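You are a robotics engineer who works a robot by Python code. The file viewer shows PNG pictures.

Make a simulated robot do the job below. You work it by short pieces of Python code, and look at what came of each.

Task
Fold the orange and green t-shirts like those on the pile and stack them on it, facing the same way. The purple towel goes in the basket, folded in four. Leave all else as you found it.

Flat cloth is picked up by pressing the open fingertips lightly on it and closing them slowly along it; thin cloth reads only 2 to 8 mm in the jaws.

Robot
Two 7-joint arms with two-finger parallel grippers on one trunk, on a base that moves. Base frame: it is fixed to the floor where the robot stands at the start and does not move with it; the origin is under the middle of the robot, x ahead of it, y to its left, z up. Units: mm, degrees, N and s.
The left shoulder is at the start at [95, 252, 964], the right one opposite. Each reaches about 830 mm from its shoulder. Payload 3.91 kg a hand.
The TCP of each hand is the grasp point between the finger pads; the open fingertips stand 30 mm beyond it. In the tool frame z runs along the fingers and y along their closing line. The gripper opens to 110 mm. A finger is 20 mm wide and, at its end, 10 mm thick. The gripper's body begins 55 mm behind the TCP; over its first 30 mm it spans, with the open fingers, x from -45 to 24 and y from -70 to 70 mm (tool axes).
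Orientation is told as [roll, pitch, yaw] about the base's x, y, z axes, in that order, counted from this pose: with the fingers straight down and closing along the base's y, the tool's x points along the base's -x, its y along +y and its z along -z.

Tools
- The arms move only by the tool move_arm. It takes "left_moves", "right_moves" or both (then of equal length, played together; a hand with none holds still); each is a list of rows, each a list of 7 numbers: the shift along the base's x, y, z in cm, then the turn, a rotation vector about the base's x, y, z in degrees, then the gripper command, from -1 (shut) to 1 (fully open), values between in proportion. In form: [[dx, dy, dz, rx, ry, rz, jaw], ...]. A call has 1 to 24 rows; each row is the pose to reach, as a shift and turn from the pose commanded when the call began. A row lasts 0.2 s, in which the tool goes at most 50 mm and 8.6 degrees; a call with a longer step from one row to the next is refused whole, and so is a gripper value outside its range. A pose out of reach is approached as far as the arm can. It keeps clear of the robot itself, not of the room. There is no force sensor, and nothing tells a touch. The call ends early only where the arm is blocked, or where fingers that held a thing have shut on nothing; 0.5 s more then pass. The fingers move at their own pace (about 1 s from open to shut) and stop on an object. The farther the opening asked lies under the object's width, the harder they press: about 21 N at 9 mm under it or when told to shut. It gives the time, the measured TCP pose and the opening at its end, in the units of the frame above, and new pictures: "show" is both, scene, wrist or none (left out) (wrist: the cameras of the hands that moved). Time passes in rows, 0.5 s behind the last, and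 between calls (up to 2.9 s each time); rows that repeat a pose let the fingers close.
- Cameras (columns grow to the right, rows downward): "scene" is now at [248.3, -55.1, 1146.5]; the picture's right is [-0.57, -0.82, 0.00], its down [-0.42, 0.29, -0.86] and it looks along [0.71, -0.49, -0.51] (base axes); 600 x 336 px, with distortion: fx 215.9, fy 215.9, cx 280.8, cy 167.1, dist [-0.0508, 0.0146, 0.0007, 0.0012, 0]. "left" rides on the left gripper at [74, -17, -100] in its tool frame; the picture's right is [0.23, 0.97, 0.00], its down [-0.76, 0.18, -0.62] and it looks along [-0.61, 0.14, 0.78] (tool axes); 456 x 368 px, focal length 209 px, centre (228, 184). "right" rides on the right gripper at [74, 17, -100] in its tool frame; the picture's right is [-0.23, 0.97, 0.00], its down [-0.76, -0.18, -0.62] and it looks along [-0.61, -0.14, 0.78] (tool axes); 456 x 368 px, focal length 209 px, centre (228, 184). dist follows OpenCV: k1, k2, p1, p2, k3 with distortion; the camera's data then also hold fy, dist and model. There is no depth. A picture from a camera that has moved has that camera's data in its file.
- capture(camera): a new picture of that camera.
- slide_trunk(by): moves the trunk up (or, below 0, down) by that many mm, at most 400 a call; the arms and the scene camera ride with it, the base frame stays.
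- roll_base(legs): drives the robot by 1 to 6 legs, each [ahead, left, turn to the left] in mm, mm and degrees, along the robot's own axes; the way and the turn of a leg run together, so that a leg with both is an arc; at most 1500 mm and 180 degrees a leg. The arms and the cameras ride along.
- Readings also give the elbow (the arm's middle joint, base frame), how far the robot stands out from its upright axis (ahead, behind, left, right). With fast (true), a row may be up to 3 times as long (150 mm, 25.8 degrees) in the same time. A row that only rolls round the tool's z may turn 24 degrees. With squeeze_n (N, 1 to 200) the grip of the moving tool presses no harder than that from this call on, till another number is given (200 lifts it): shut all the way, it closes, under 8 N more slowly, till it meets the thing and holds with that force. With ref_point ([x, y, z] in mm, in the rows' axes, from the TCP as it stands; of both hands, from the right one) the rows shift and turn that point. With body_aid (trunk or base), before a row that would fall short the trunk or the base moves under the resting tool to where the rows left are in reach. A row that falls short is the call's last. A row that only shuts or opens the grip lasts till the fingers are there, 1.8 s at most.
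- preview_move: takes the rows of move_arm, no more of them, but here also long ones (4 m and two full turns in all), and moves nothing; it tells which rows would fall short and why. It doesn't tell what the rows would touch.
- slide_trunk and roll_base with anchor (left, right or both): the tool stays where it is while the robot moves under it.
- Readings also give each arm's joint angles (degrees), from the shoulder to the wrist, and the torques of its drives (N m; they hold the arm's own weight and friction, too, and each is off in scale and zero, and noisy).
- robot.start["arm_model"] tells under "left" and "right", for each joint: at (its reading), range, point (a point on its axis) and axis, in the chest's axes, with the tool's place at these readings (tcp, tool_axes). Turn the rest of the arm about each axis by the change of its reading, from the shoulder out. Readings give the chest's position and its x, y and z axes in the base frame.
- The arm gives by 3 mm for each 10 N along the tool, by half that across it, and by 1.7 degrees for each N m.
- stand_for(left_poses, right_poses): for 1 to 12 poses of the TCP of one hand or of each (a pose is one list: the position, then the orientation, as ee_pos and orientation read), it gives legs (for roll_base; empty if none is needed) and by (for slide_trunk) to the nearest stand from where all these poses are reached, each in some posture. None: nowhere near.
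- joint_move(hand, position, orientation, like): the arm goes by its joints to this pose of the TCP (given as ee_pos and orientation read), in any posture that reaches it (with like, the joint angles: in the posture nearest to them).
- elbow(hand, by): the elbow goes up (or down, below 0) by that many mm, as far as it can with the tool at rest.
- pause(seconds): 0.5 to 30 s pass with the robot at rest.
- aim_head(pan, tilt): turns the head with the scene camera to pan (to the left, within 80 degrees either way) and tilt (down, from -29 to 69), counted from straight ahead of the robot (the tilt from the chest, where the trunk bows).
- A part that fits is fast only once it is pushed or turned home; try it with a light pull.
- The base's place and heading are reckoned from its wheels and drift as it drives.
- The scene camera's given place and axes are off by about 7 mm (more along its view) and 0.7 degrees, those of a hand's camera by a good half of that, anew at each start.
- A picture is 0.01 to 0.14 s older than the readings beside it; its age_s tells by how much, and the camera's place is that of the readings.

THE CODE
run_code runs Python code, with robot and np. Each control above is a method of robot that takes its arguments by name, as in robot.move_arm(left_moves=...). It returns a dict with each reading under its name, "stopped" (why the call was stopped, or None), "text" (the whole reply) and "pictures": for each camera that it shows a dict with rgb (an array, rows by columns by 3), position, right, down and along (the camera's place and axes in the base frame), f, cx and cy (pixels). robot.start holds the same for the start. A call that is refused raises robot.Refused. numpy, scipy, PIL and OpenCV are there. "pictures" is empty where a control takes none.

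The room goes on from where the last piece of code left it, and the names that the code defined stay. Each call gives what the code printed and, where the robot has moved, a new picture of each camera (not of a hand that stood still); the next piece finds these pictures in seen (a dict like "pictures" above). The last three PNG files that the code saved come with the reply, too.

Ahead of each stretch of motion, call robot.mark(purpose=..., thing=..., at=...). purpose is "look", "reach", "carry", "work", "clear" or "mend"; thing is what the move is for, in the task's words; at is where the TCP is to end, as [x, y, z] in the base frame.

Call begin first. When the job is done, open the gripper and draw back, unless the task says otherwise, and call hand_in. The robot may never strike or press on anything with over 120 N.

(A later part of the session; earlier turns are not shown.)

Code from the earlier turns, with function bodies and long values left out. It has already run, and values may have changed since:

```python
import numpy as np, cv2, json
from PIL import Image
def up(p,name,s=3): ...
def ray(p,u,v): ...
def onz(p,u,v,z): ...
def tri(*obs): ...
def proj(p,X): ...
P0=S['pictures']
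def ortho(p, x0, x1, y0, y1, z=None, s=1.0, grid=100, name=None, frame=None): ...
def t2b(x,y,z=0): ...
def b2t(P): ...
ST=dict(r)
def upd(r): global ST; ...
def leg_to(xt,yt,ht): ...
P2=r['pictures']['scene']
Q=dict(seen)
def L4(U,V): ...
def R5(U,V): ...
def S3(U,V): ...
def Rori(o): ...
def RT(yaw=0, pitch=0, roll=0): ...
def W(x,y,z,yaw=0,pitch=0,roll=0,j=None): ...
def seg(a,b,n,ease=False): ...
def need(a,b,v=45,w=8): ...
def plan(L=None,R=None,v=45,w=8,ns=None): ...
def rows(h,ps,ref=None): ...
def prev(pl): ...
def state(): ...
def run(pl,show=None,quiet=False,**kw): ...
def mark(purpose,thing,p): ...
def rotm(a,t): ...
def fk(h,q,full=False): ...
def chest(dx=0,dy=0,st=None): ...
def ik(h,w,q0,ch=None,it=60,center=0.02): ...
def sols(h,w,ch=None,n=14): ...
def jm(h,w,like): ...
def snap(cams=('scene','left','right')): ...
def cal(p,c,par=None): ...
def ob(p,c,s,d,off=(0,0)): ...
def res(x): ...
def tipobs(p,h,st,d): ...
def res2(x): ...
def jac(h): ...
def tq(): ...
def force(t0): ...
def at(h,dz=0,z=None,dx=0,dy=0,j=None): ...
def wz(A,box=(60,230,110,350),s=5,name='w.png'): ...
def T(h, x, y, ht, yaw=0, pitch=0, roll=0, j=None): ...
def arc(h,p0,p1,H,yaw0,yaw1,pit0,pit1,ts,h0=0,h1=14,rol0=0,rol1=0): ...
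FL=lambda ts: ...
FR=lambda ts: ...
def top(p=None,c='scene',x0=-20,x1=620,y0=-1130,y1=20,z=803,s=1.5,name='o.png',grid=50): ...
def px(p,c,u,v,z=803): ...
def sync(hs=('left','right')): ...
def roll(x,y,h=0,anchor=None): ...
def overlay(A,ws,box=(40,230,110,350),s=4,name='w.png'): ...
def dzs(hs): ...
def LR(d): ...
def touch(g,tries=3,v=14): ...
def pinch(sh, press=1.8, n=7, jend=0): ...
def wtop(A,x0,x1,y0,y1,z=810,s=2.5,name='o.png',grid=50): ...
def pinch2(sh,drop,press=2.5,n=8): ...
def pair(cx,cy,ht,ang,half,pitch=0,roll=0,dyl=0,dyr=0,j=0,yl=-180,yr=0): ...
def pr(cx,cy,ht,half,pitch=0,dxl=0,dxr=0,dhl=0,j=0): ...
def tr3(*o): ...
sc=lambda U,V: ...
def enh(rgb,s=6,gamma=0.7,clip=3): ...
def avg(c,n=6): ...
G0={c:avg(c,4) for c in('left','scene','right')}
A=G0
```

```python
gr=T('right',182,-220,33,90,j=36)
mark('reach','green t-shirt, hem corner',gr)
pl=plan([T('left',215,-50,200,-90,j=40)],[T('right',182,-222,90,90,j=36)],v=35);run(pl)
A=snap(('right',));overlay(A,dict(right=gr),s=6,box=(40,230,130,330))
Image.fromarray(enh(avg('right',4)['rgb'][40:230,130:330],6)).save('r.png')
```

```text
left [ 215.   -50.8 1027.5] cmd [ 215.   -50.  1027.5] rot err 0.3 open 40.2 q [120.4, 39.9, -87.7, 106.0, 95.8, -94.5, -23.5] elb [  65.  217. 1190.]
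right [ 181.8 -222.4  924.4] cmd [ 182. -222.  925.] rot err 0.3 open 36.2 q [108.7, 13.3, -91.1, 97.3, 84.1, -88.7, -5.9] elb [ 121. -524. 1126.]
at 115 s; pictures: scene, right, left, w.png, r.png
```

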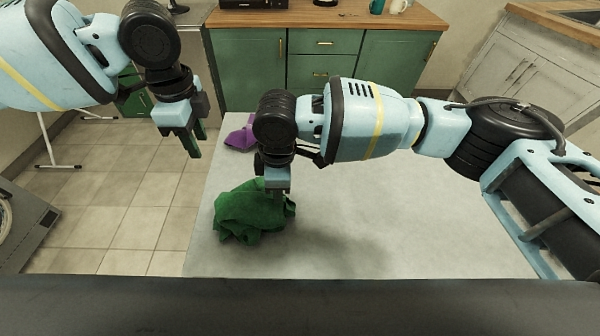

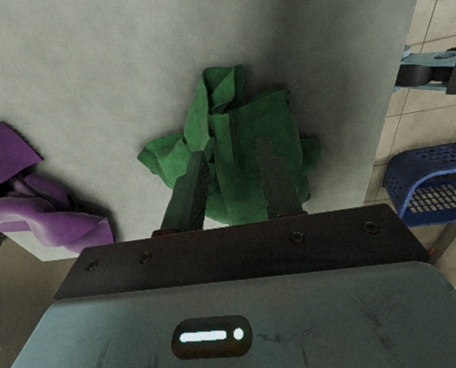

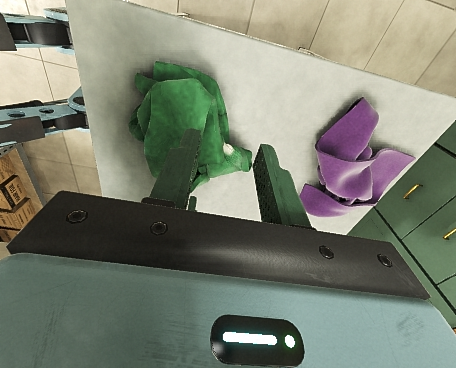

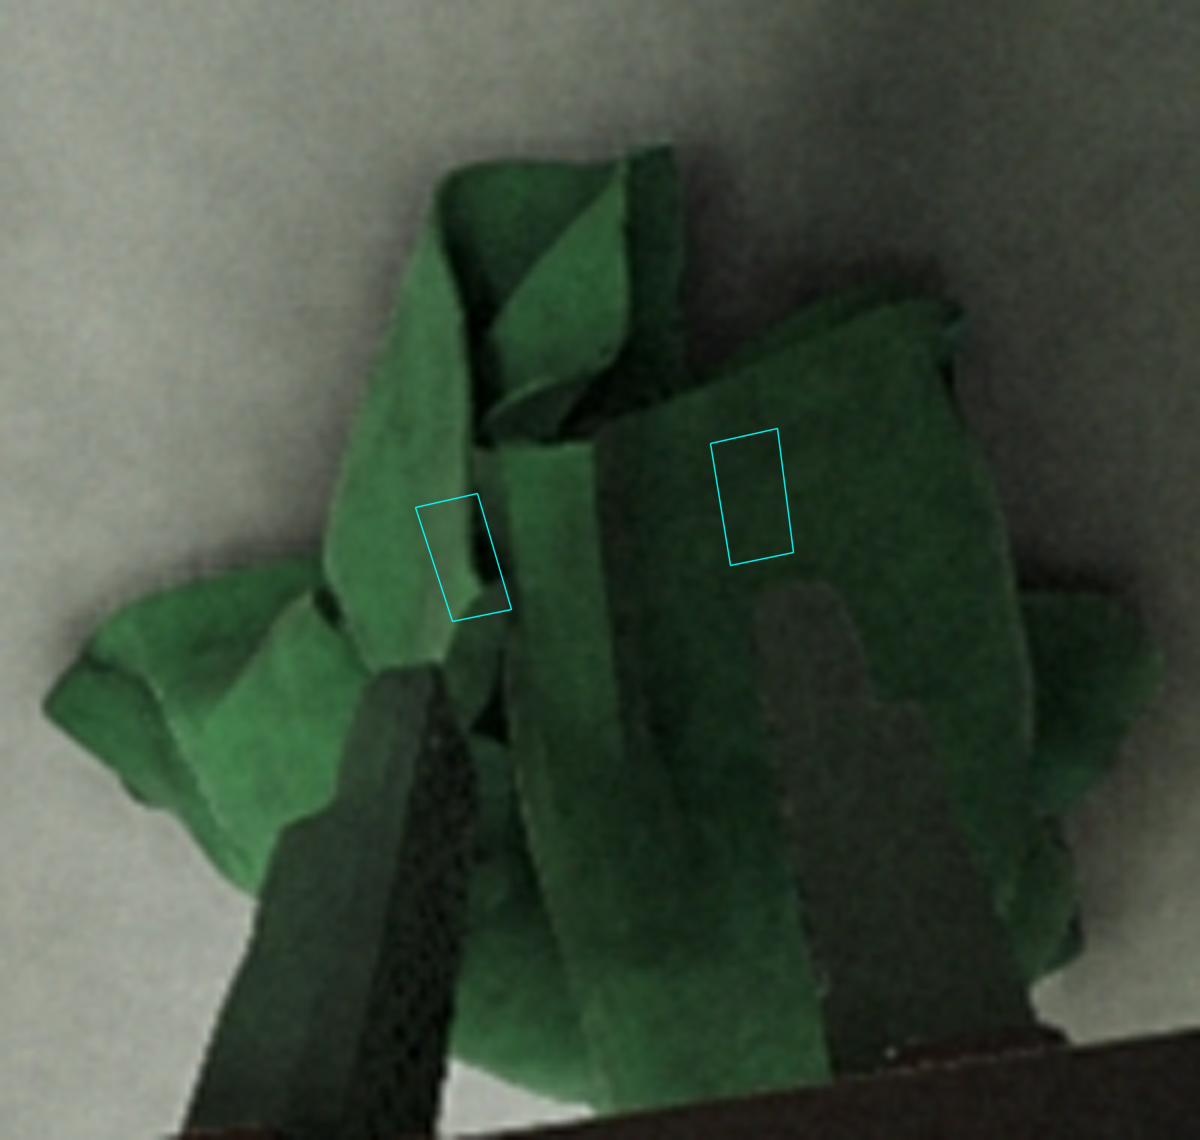

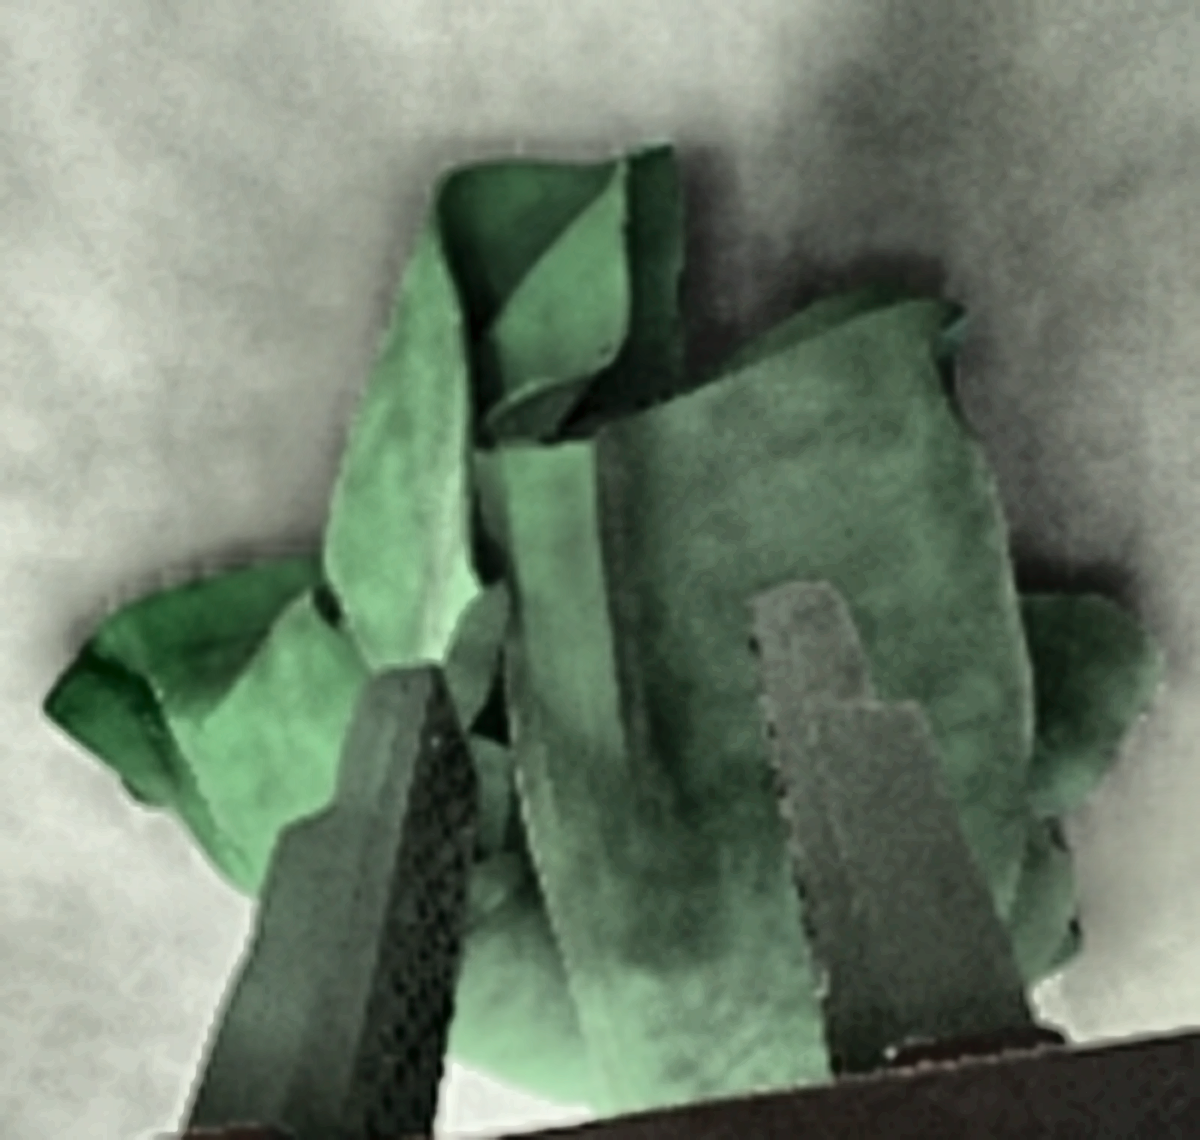

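```python
print([px(A['right'],'right',130+U/6,40+V/6,853) for U,V in[(500,447),(593,443),(515,700),(618,700)]])
print(b2t(tri((cal(A['right'],'right'),130+593/6,40+443/6),(cal(G0['right'],'right'),215+603/9,125+437/9),(cal(G0['left'],'left'),100+500/7,1222/7))[0]))
gr=T('right',187,-221,36,90,j=30)
run(plan(None,[gr],v=20),quiet=True)
A=snap(('right',));Image.fromarray(enh(A['right']['rgb'][60:220,150:310],6)).save('r.png')
```

```text
[array([ 192.4, -241.1,  853. ]), array([ 179.8, -238.9,  853. ]), array([ 200.6, -201.8,  853. ]), array([ 184.7, -198.4,  853. ])]
[ 177.41663929 -234.94387862  847.5       ]
at 116 s; pictures: scene, right, r.png
```

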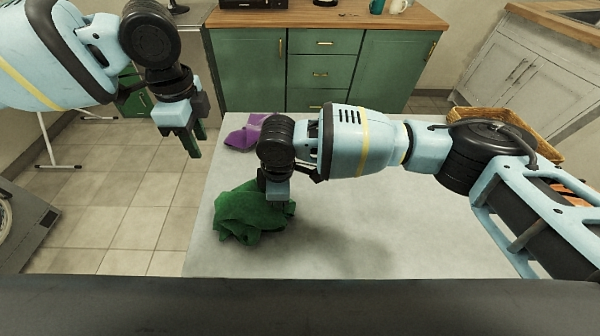

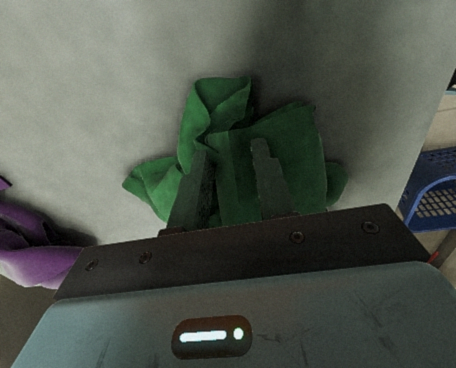

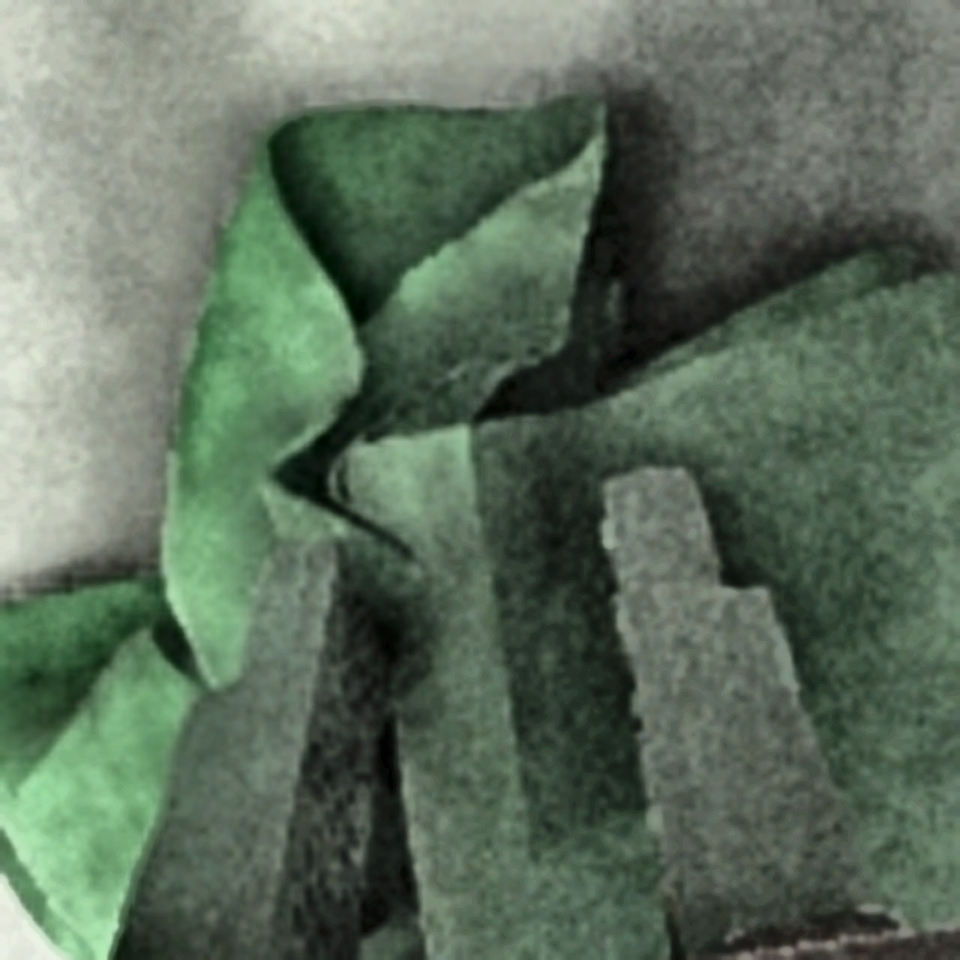

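```python
mark('work','green t-shirt, lift by a hem corner',T('right',185,-240,130,90))
run(plan(None,[T('right',184,-221,35,90,j=0),T('right',184,-221,35,90,j=0),T('right',184,-228,130,90,j=0)],ns=[5,1,0],v=28))
A=snap();Image.fromarray(enh(A['right']['rgb'][30:220,130:330],6)).save('r.png');Image.fromarray(enh(A['left']['rgb'][40:220,100:280],6)).save('l.png')
```

```text
left [ 214.9  -51.  1027.4] cmd [ 215.   -50.  1027.5] rot err 0.2 open 40.2 q [120.4, 39.8, -87.7, 106.0, 95.8, -94.6, -23.5] elb [  65.  217. 1190.]
right [ 183.5 -228.9  965. ] cmd [ 184. -228.  965.] rot err 0.3 open 3.0 q [111.6, 14.6, -87.5, 98.5, 87.7, -92.0, -6.3] elb [ 122. -532. 1145.]
at 120 s; pictures: scene, right, r.png, l.png
```

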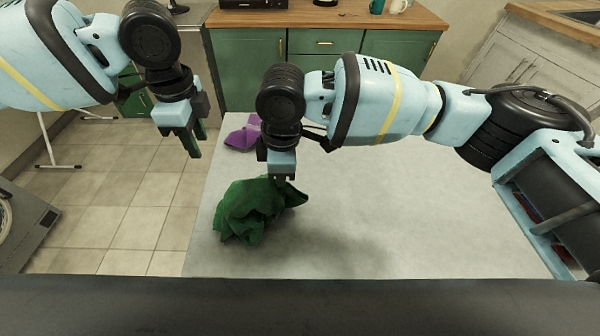

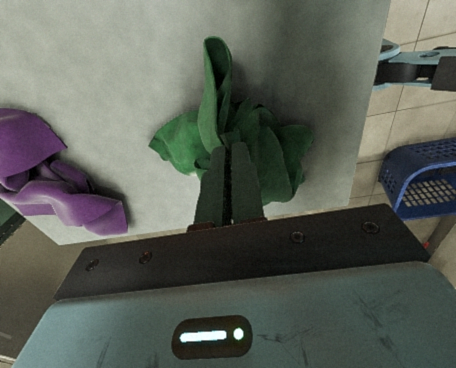

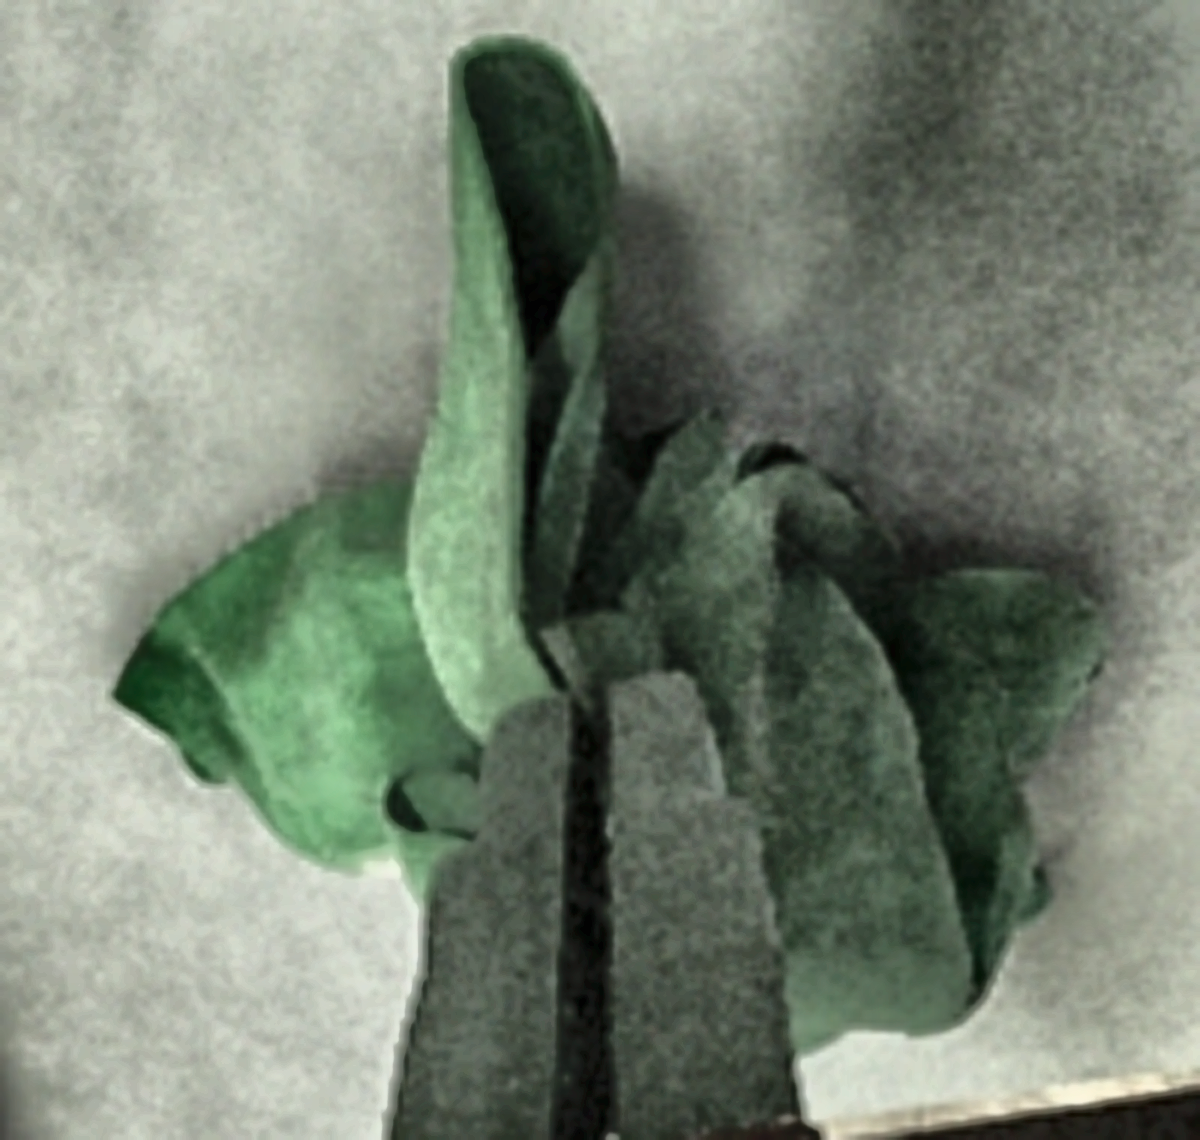

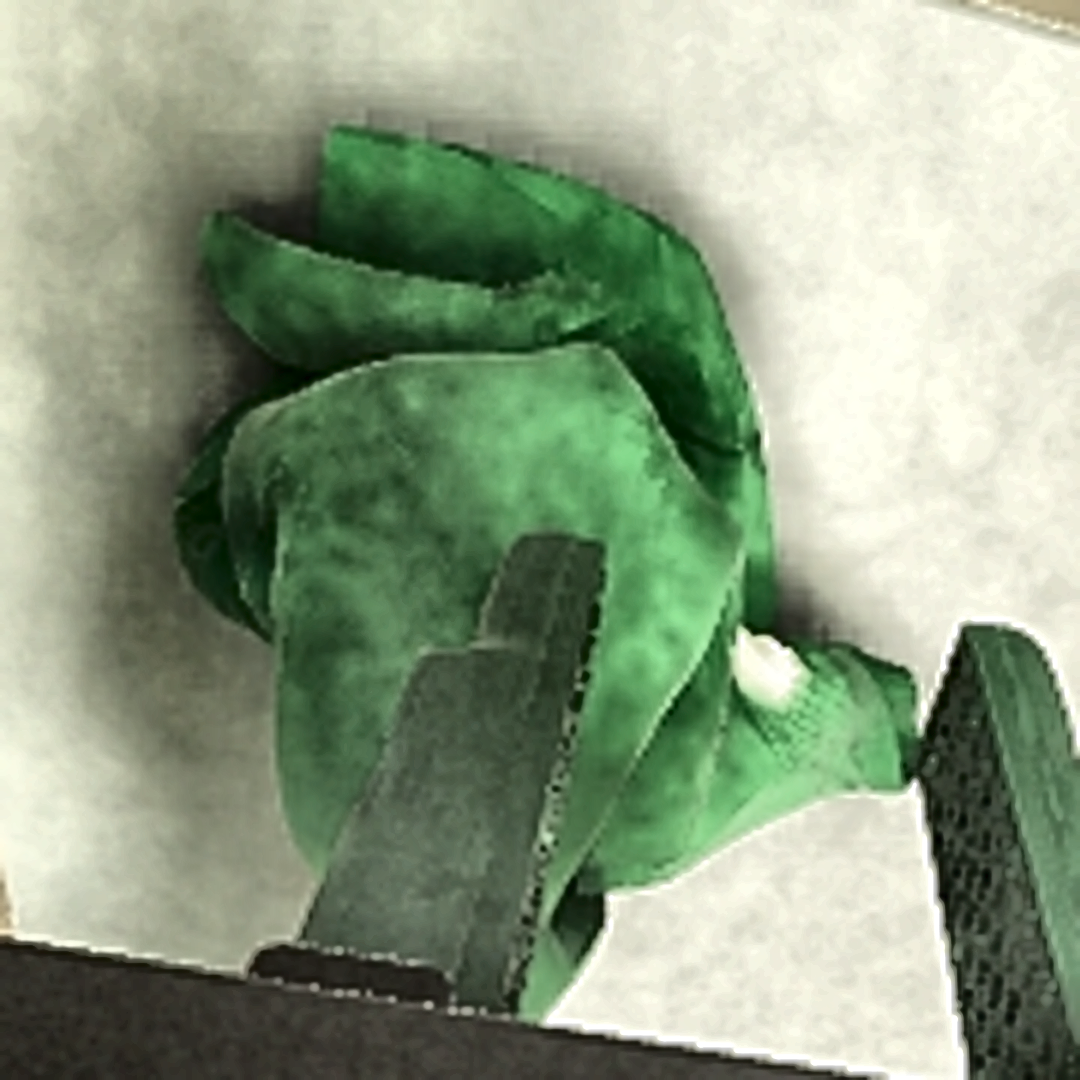

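```python
Rw=[T('right',200,-250,260,90,-10,0,j=0),T('right',225,-290,400,90,-25,0,j=0),T('right',240,-330,520,90,-45,0,j=0)]
Lw=[T('left',215,-40,220,-90,0,-10,j=40),T('left',215,-20,240,-90,0,-25,j=40),T('left',215,0,260,-90,0,-42,j=40)]
pl=plan(Lw,Rw,v=40);prev(pl)
mark('work','green t-shirt, lift to unfurl',Rw[-1]);run(pl)
A=snap();Image.fromarray(enh(A['scene']['rgb'][0:280,180:460],4,clip=2)).save('s.png');Image.fromarray(enh(A['left']['rgb'][0:230,60:400],4,clip=2)).save('l.png');Image.fromarray(enh(A['right']['rgb'][0:230,60:400],4,clip=2)).save('r.png')
```

```text
right hand would fall short: row 12 (row 12: the arm would meet the robot's body; short by 10.0 mm and 2.0 degrees; the last pose is in reach with the trunk moved by 50.0 mm; with body_aid the robot looks for a place from which the rows are in reach)
left [ 214.9   20.1 1079.9] cmd [ 215.    20.1 1079.8] rot err 0.3 open 40.2 q [108.6, 63.8, -72.4, 103.5, 122.7, -75.5, -51.1] elb [ -37.  314. 1153.]
right [ 218.1 -327.4 1336.7] cmd [ 218.8 -330.  1346.2] rot err 1.7 open 3.0 q [142.2, 25.0, -65.8, 100.3, 78.8, -109.4, -19.6] elb [  63. -593. 1319.]
at 125 s; pictures: scene, right, left, s.png, l.png, r.png
```

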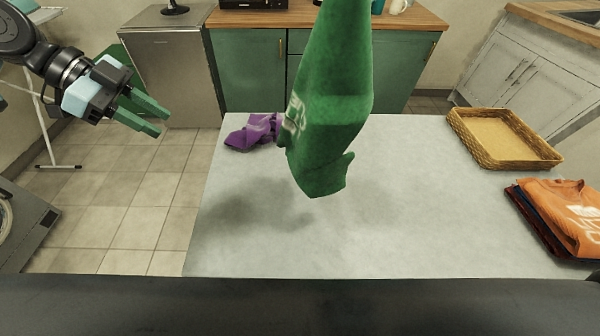

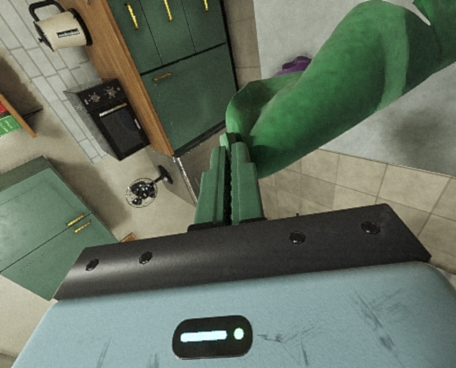

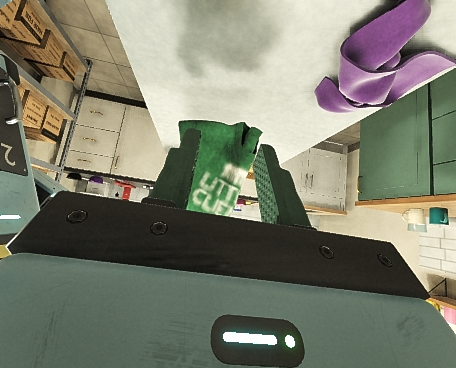

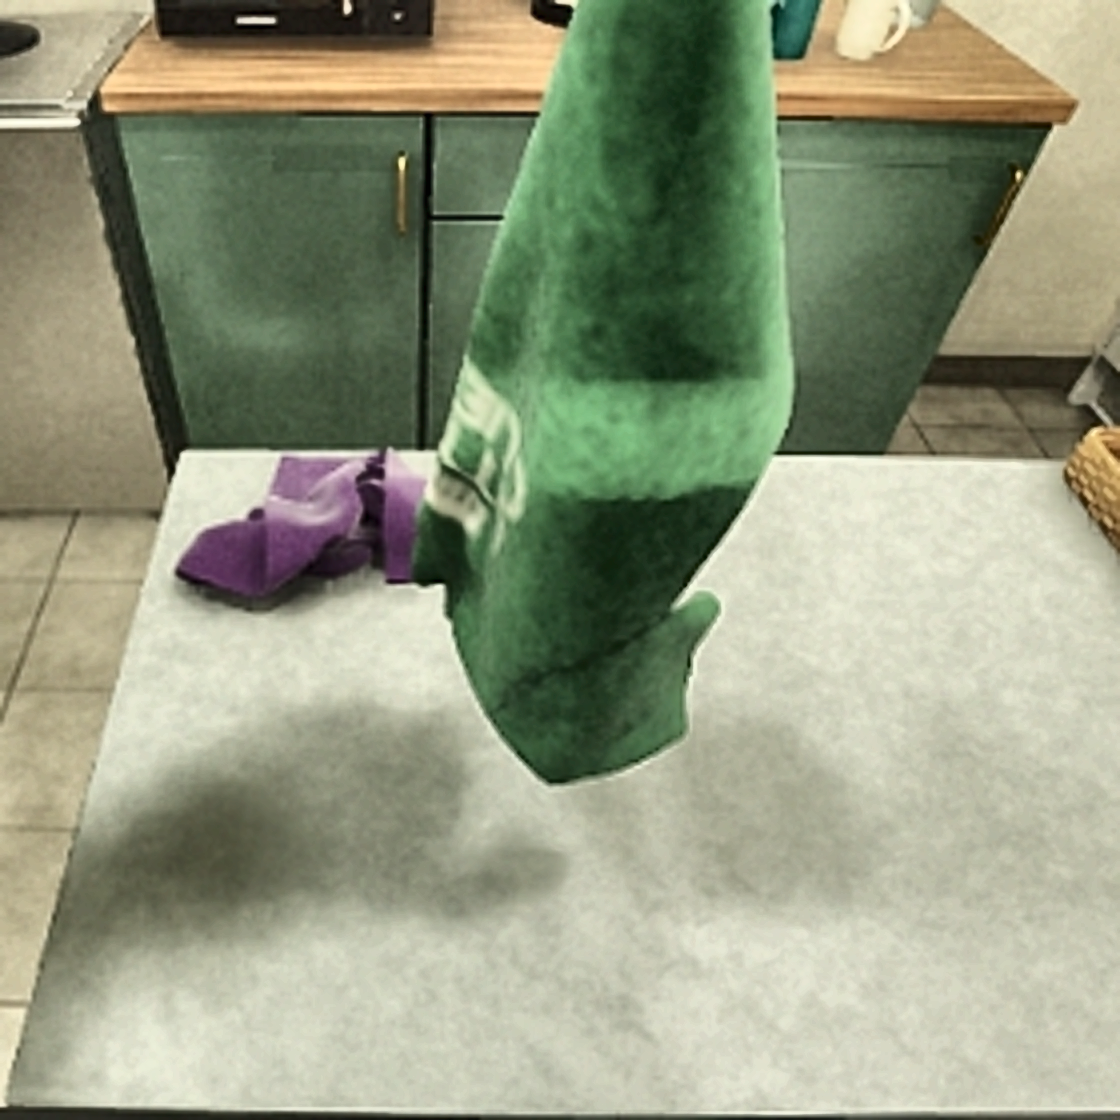

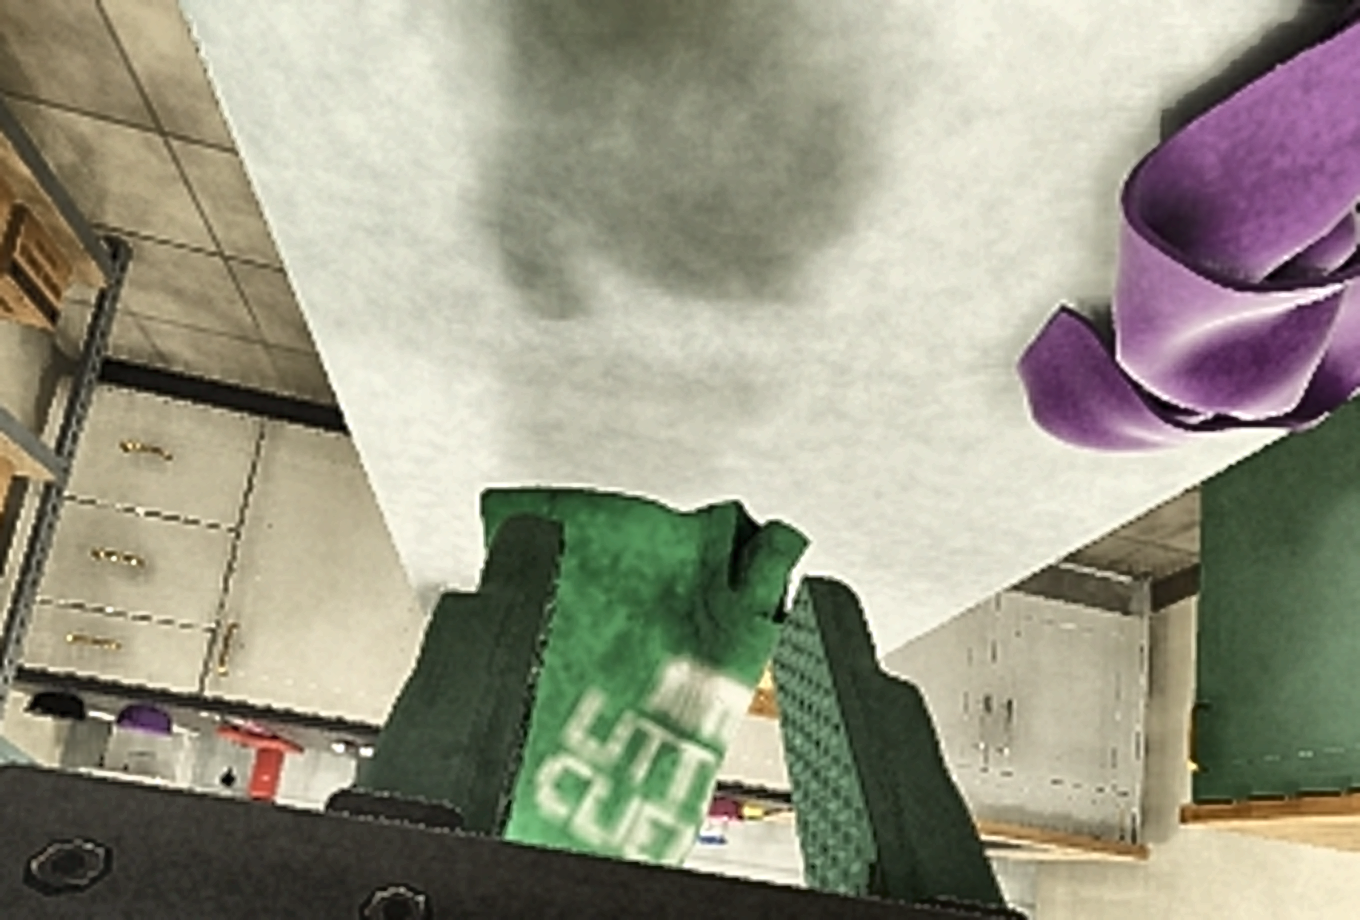

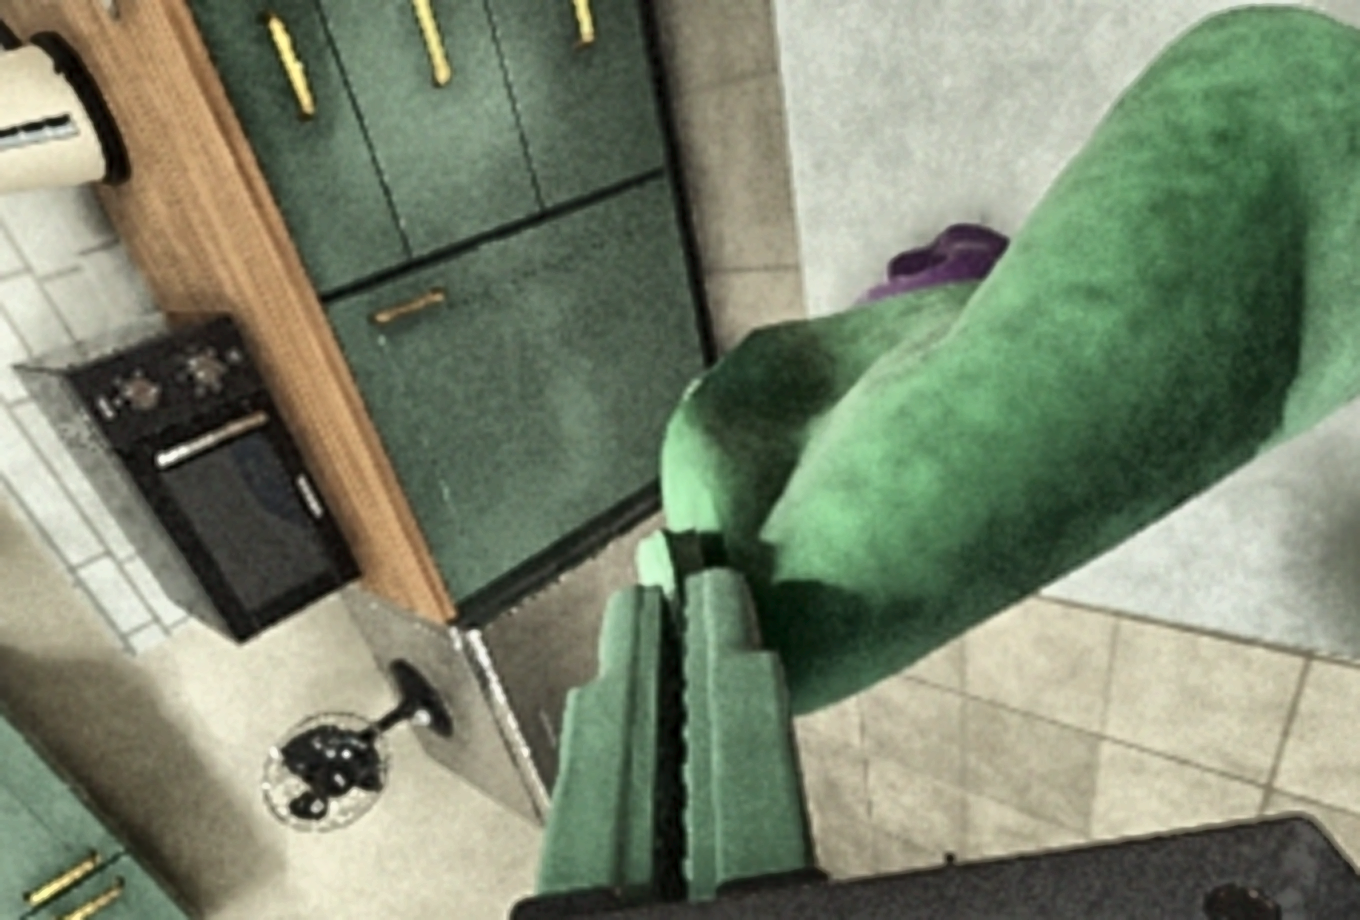

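```python
sync()
def ok(pl):
    n=len(next(iter(pl.values())));idx=np.unique(np.round(np.linspace(0,n-1,min(n,24))).astype(int))
    r=robot.preview_move(**{h+'_moves':rows(h,[pl[h][i] for i in idx]) for h in pl})
    good='every row is in reach' in r['text']
    if not good: print(r['text'])
    return good
def go(pl,**kw):
    if ok(pl): return run(pl,**kw)
    raise Exception('not run')
upd(robot.aim_head(pan=-12,tilt=25))
A={c:avg(c,3) for c in('scene','left','right')};Image.fromarray(enh(A['scene']['rgb'][0:336,150:430],4,clip=2)).save('s.png')
Image.fromarray(enh(A['right']['rgb'][0:230,180:456],5,clip=2)).save('r.png')
```

```text
at 129 s; pictures: scene, s.png, r.png
```

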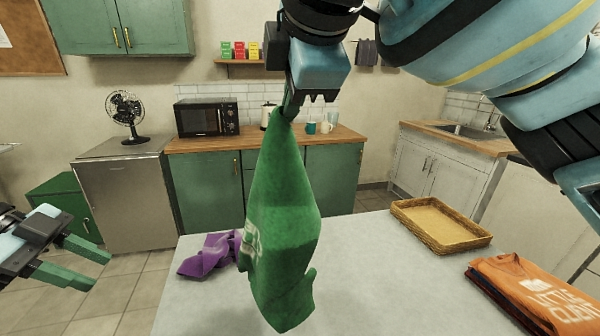

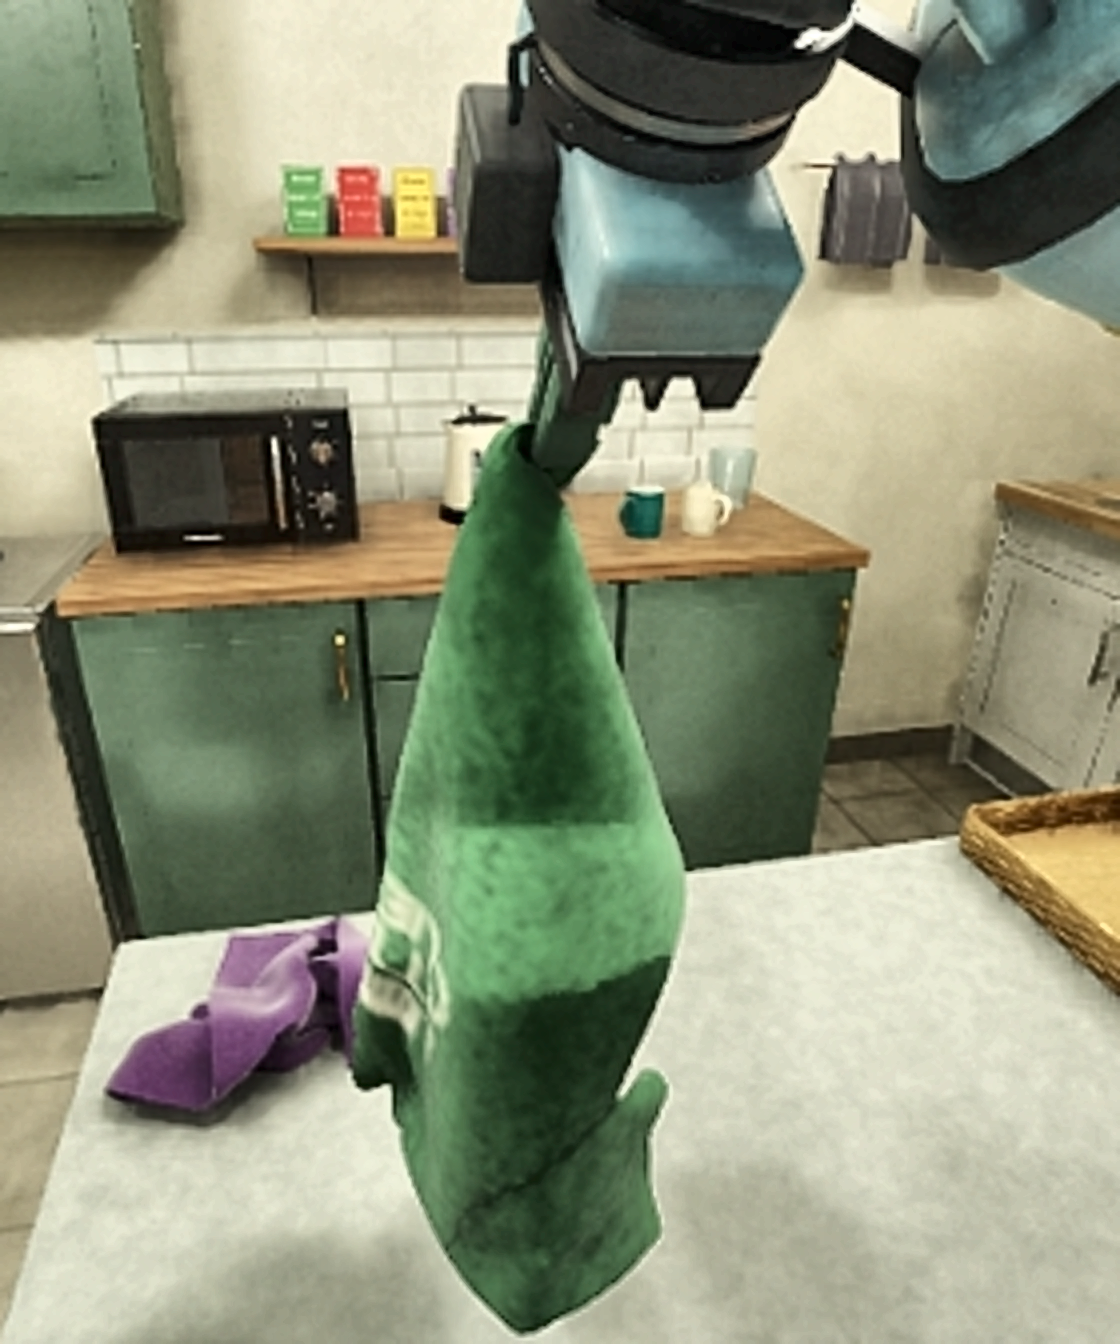

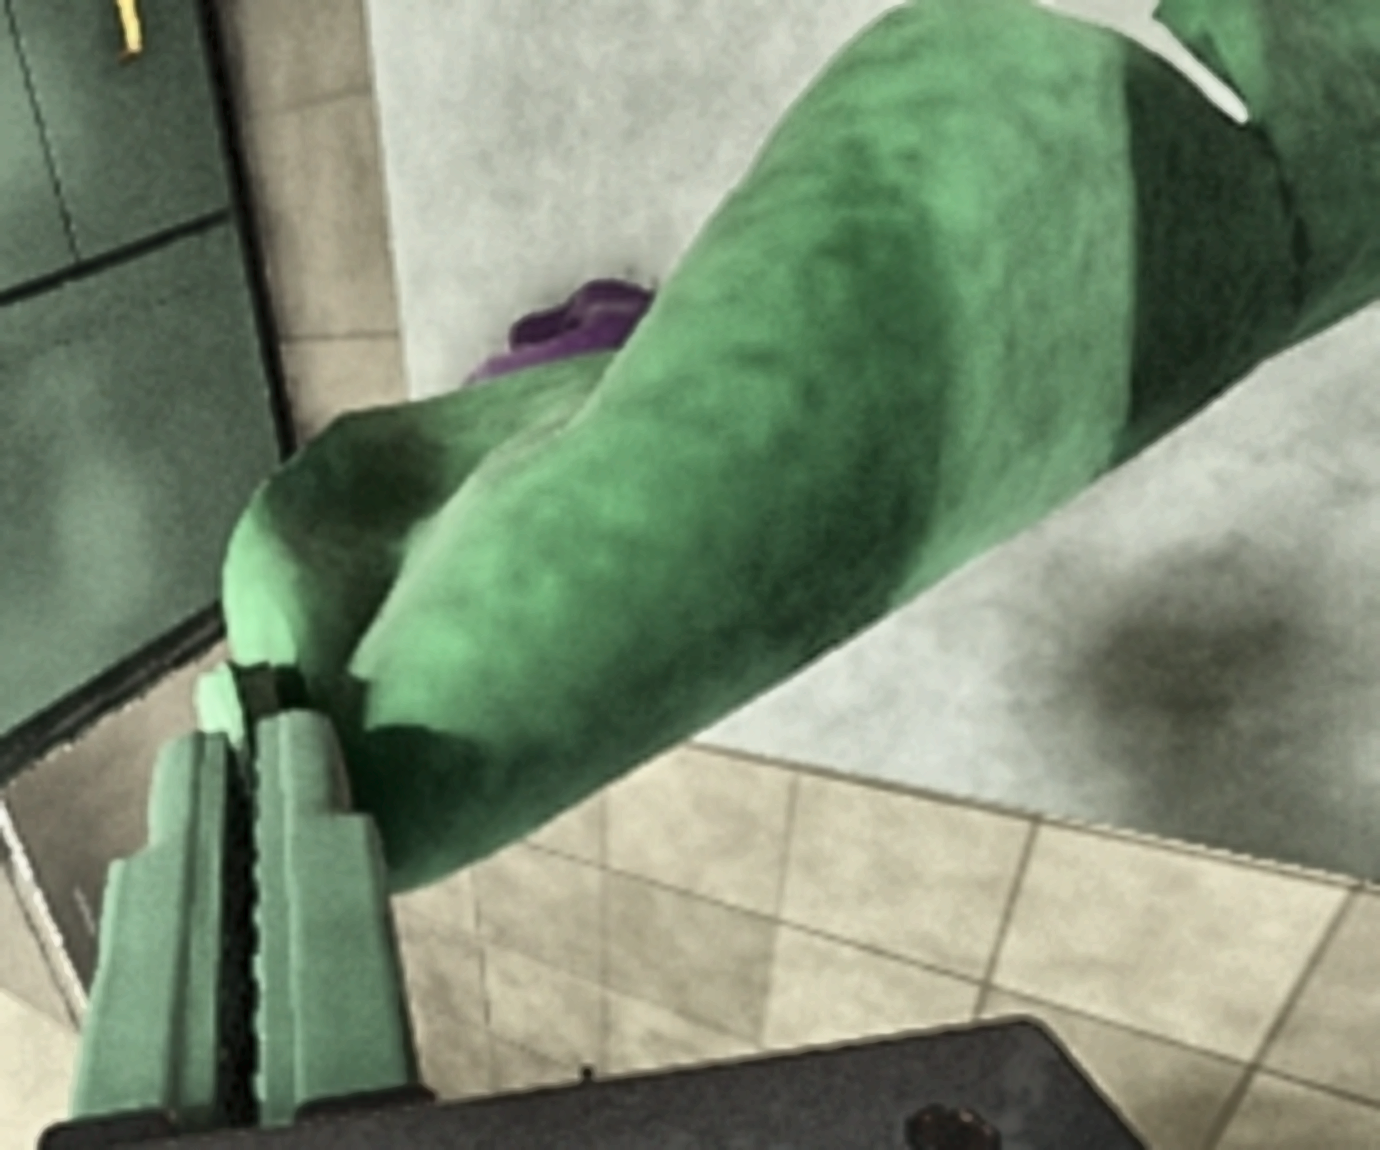

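```python
state()
A={c:avg(c,2) for c in('scene','left','right')}
s4=lambda U,V:('scene',150+U/4-.5,V/4-.5);l4=lambda U,V:('left',60+U/4,V/4)
print('low',tr3(s4(522,1333),l4(483,493)))
print('collar',tr3(s4(368,1088),l4(738,503)))
print('C of CLIENT',tr3(s4(425,925),l4(540,775)))
print('L of LITTLE',tr3(s4(440,1015),l4(590,695)))
print(b2t(ST['robot x, y, heading']),ST['trunk travel left (down, up)'])
Image.fromarray(enh(A['left']['rgb'][100:225,150:300],8,clip=2)).save('l.png')
```

```text
left [ 214.8   19.8 1079.8] cmd [ 214.9   20.1 1079.9] rot err 0.2 open 40.2 q [108.7, 63.8, -72.5, 103.5, 122.6, -75.5, -51.0] elb [ -37.  314. 1154.]
right [ 218.1 -327.6 1336.6] cmd [ 218.1 -327.4 1336.7] rot err 0.1 open 3.0 q [142.3, 25.0, -65.9, 100.3, 78.8, -109.4, -19.5] elb [  63. -593. 1319.]
low (array([ 144.5, -289. ,  921.2]), [2.1, 2.1])
collar (array([ 274. , -224.7,  933.4]), [10.2, 10.2])
C of CLIENT (array([ 213.4, -260.2, 1083.2]), [24.0, 24.0])
L of LITTLE (array([ 224.2, -265.3, 1030.9]), [13.2, 13.2])
[-266.54676994 -222.26747274  -15.4       ] [-422.0, 92.0]
at 129 s; pictures: l.png
```

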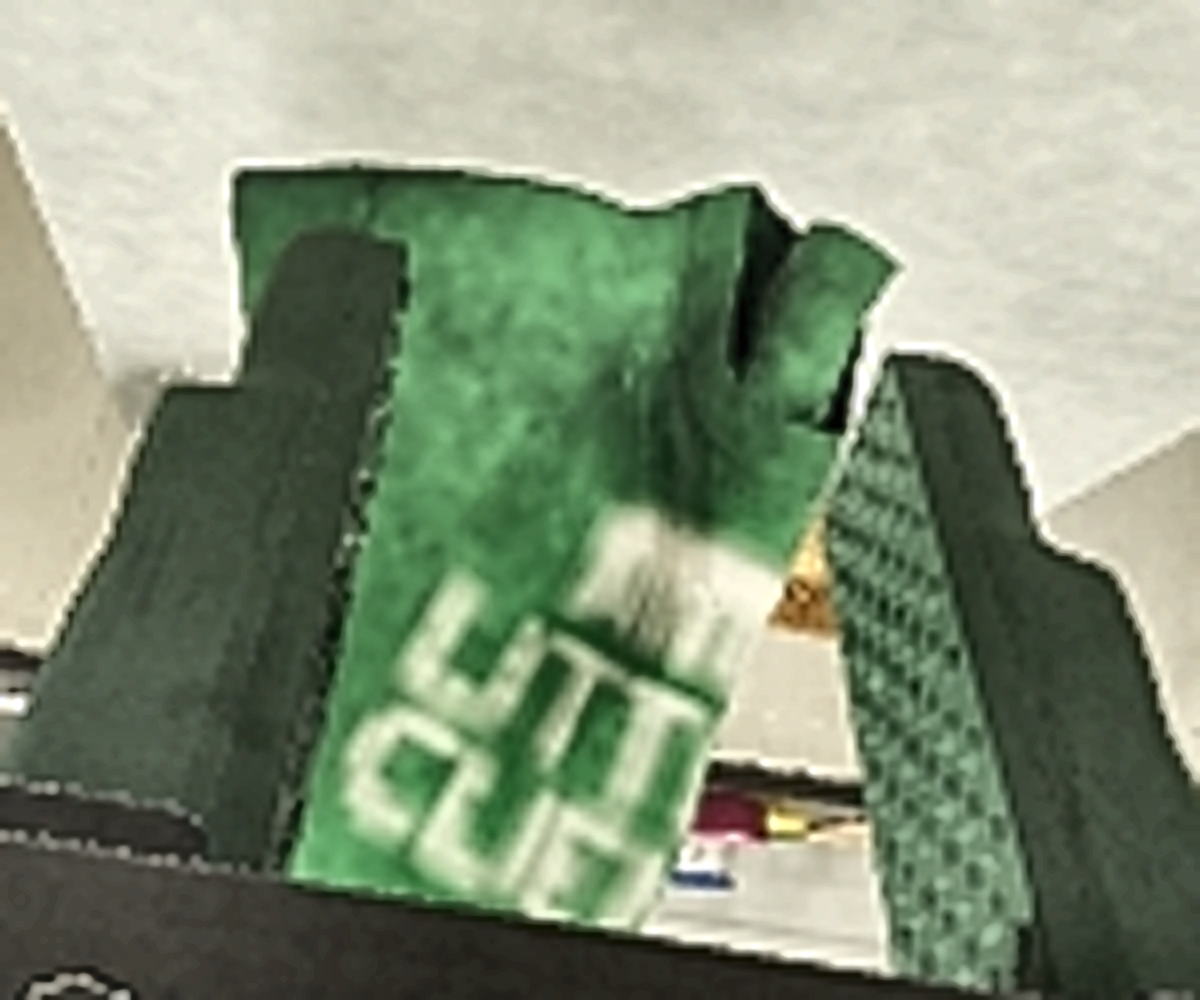

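```python
mark('carry','green t-shirt, lay it out on the table',T('right',270,-330,30,90))
upd(robot.aim_head(pan=0,tilt=50))
roll(-250,-440)
Rw=[T('right',270,-770,455,90,-35,0,j=0),T('right',272,-745,395,90,-28,0,j=0),T('right',272,-680,335,90,-22,0,j=0),T('right',272,-580,255,90,-15,0,j=0),T('right',272,-480,160,90,-8,-5,j=0),T('right',272,-390,70,90,-3,-10,j=0),T('right',272,-340,28,90,0,-10,j=0)]
Lw=[T('left',230,-170+-0*i,255-5*i,-90,0,-42+min(i+1,4)*10.5,j=40) for i in range(7)]
for i,w in enumerate(Lw): w[0][:2]=t2b(230,-175+8*i)[:2]
go(plan(Lw,Rw,v=32))
A=snap();top(A['scene'],z=815,y0=-900,y1=-150,s=2);wz(A,(0,230,0,456),2)
```

```text
base [-251.4 -445.4  -15.9] None
right hand would fall short: row 24 (row 24: the arm would meet the robot's body; short by 12.0 mm and 1.0 degrees; no clear posture reaches the last pose from here; it does with the base 100.0 mm ahead and 0.0 to the left; it does with the tool turned by [-4.0, -14.0, 3.0] degrees about the base axes; with body_aid the robot looks for a place from which the rows are in reach)
Traceback (most recent call last):
  File "code57", line 8, in <module>
    go(plan(Lw,Rw,v=32))
    ~~^^^^^^^^^^^^^^^^^^
  File "code55", line 11, in go
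    raise Exception('not run')
Exception: not run
at 134 s; pictures: scene, right, left
```

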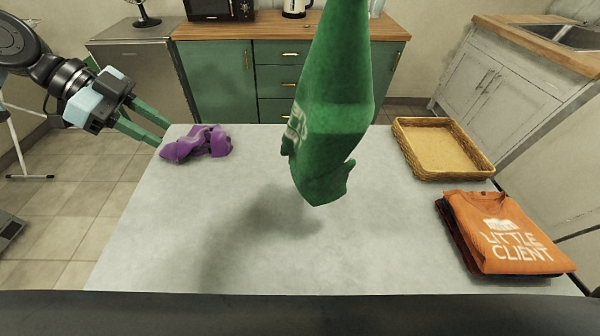

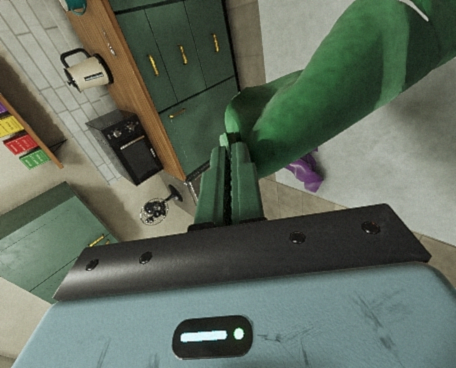

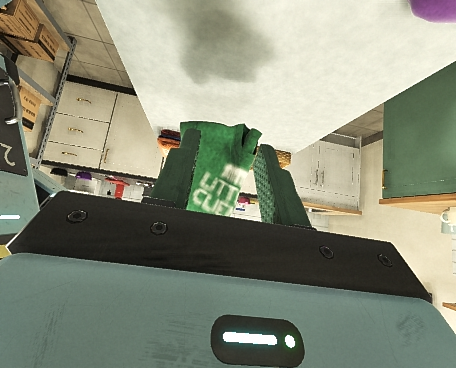

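```python
Rw=[T('right',270,-780,455,90,-35,0,j=0),T('right',272,-755,395,90,-28,0,j=0),T('right',272,-690,335,90,-22,0,j=0),T('right',272,-590,255,90,-18,0,j=0),T('right',272,-490,160,90,-15,0,j=0),T('right',272,-400,70,90,-12,0,j=0),T('right',272,-350,28,90,-12,0,j=0)]
go(plan(Lw,Rw,v=32))
A=snap();top(A['scene'],z=815,y0=-900,y1=-150,s=2);wz(A,(0,230,0,456),2)
```

```text
left [ 229.7 -126.8 1052.9] cmd [ 230.  -127.  1052.5] rot err 0.2 open 40.2 q [119.5, 58.8, -82.4, 105.4, 95.9, -100.7, -42.5] elb [   5.   76. 1182.]
right [ 266.3 -349.6  862.7] cmd [ 265.8 -350.   862.3] rot err 0.2 open 2.8 q [103.4, -5.3, -95.6, 70.4, 69.2, -79.7, -11.4] elb [ 128. -637. 1095.]
at 145 s; pictures: scene, right, left, o.png, w.png
```

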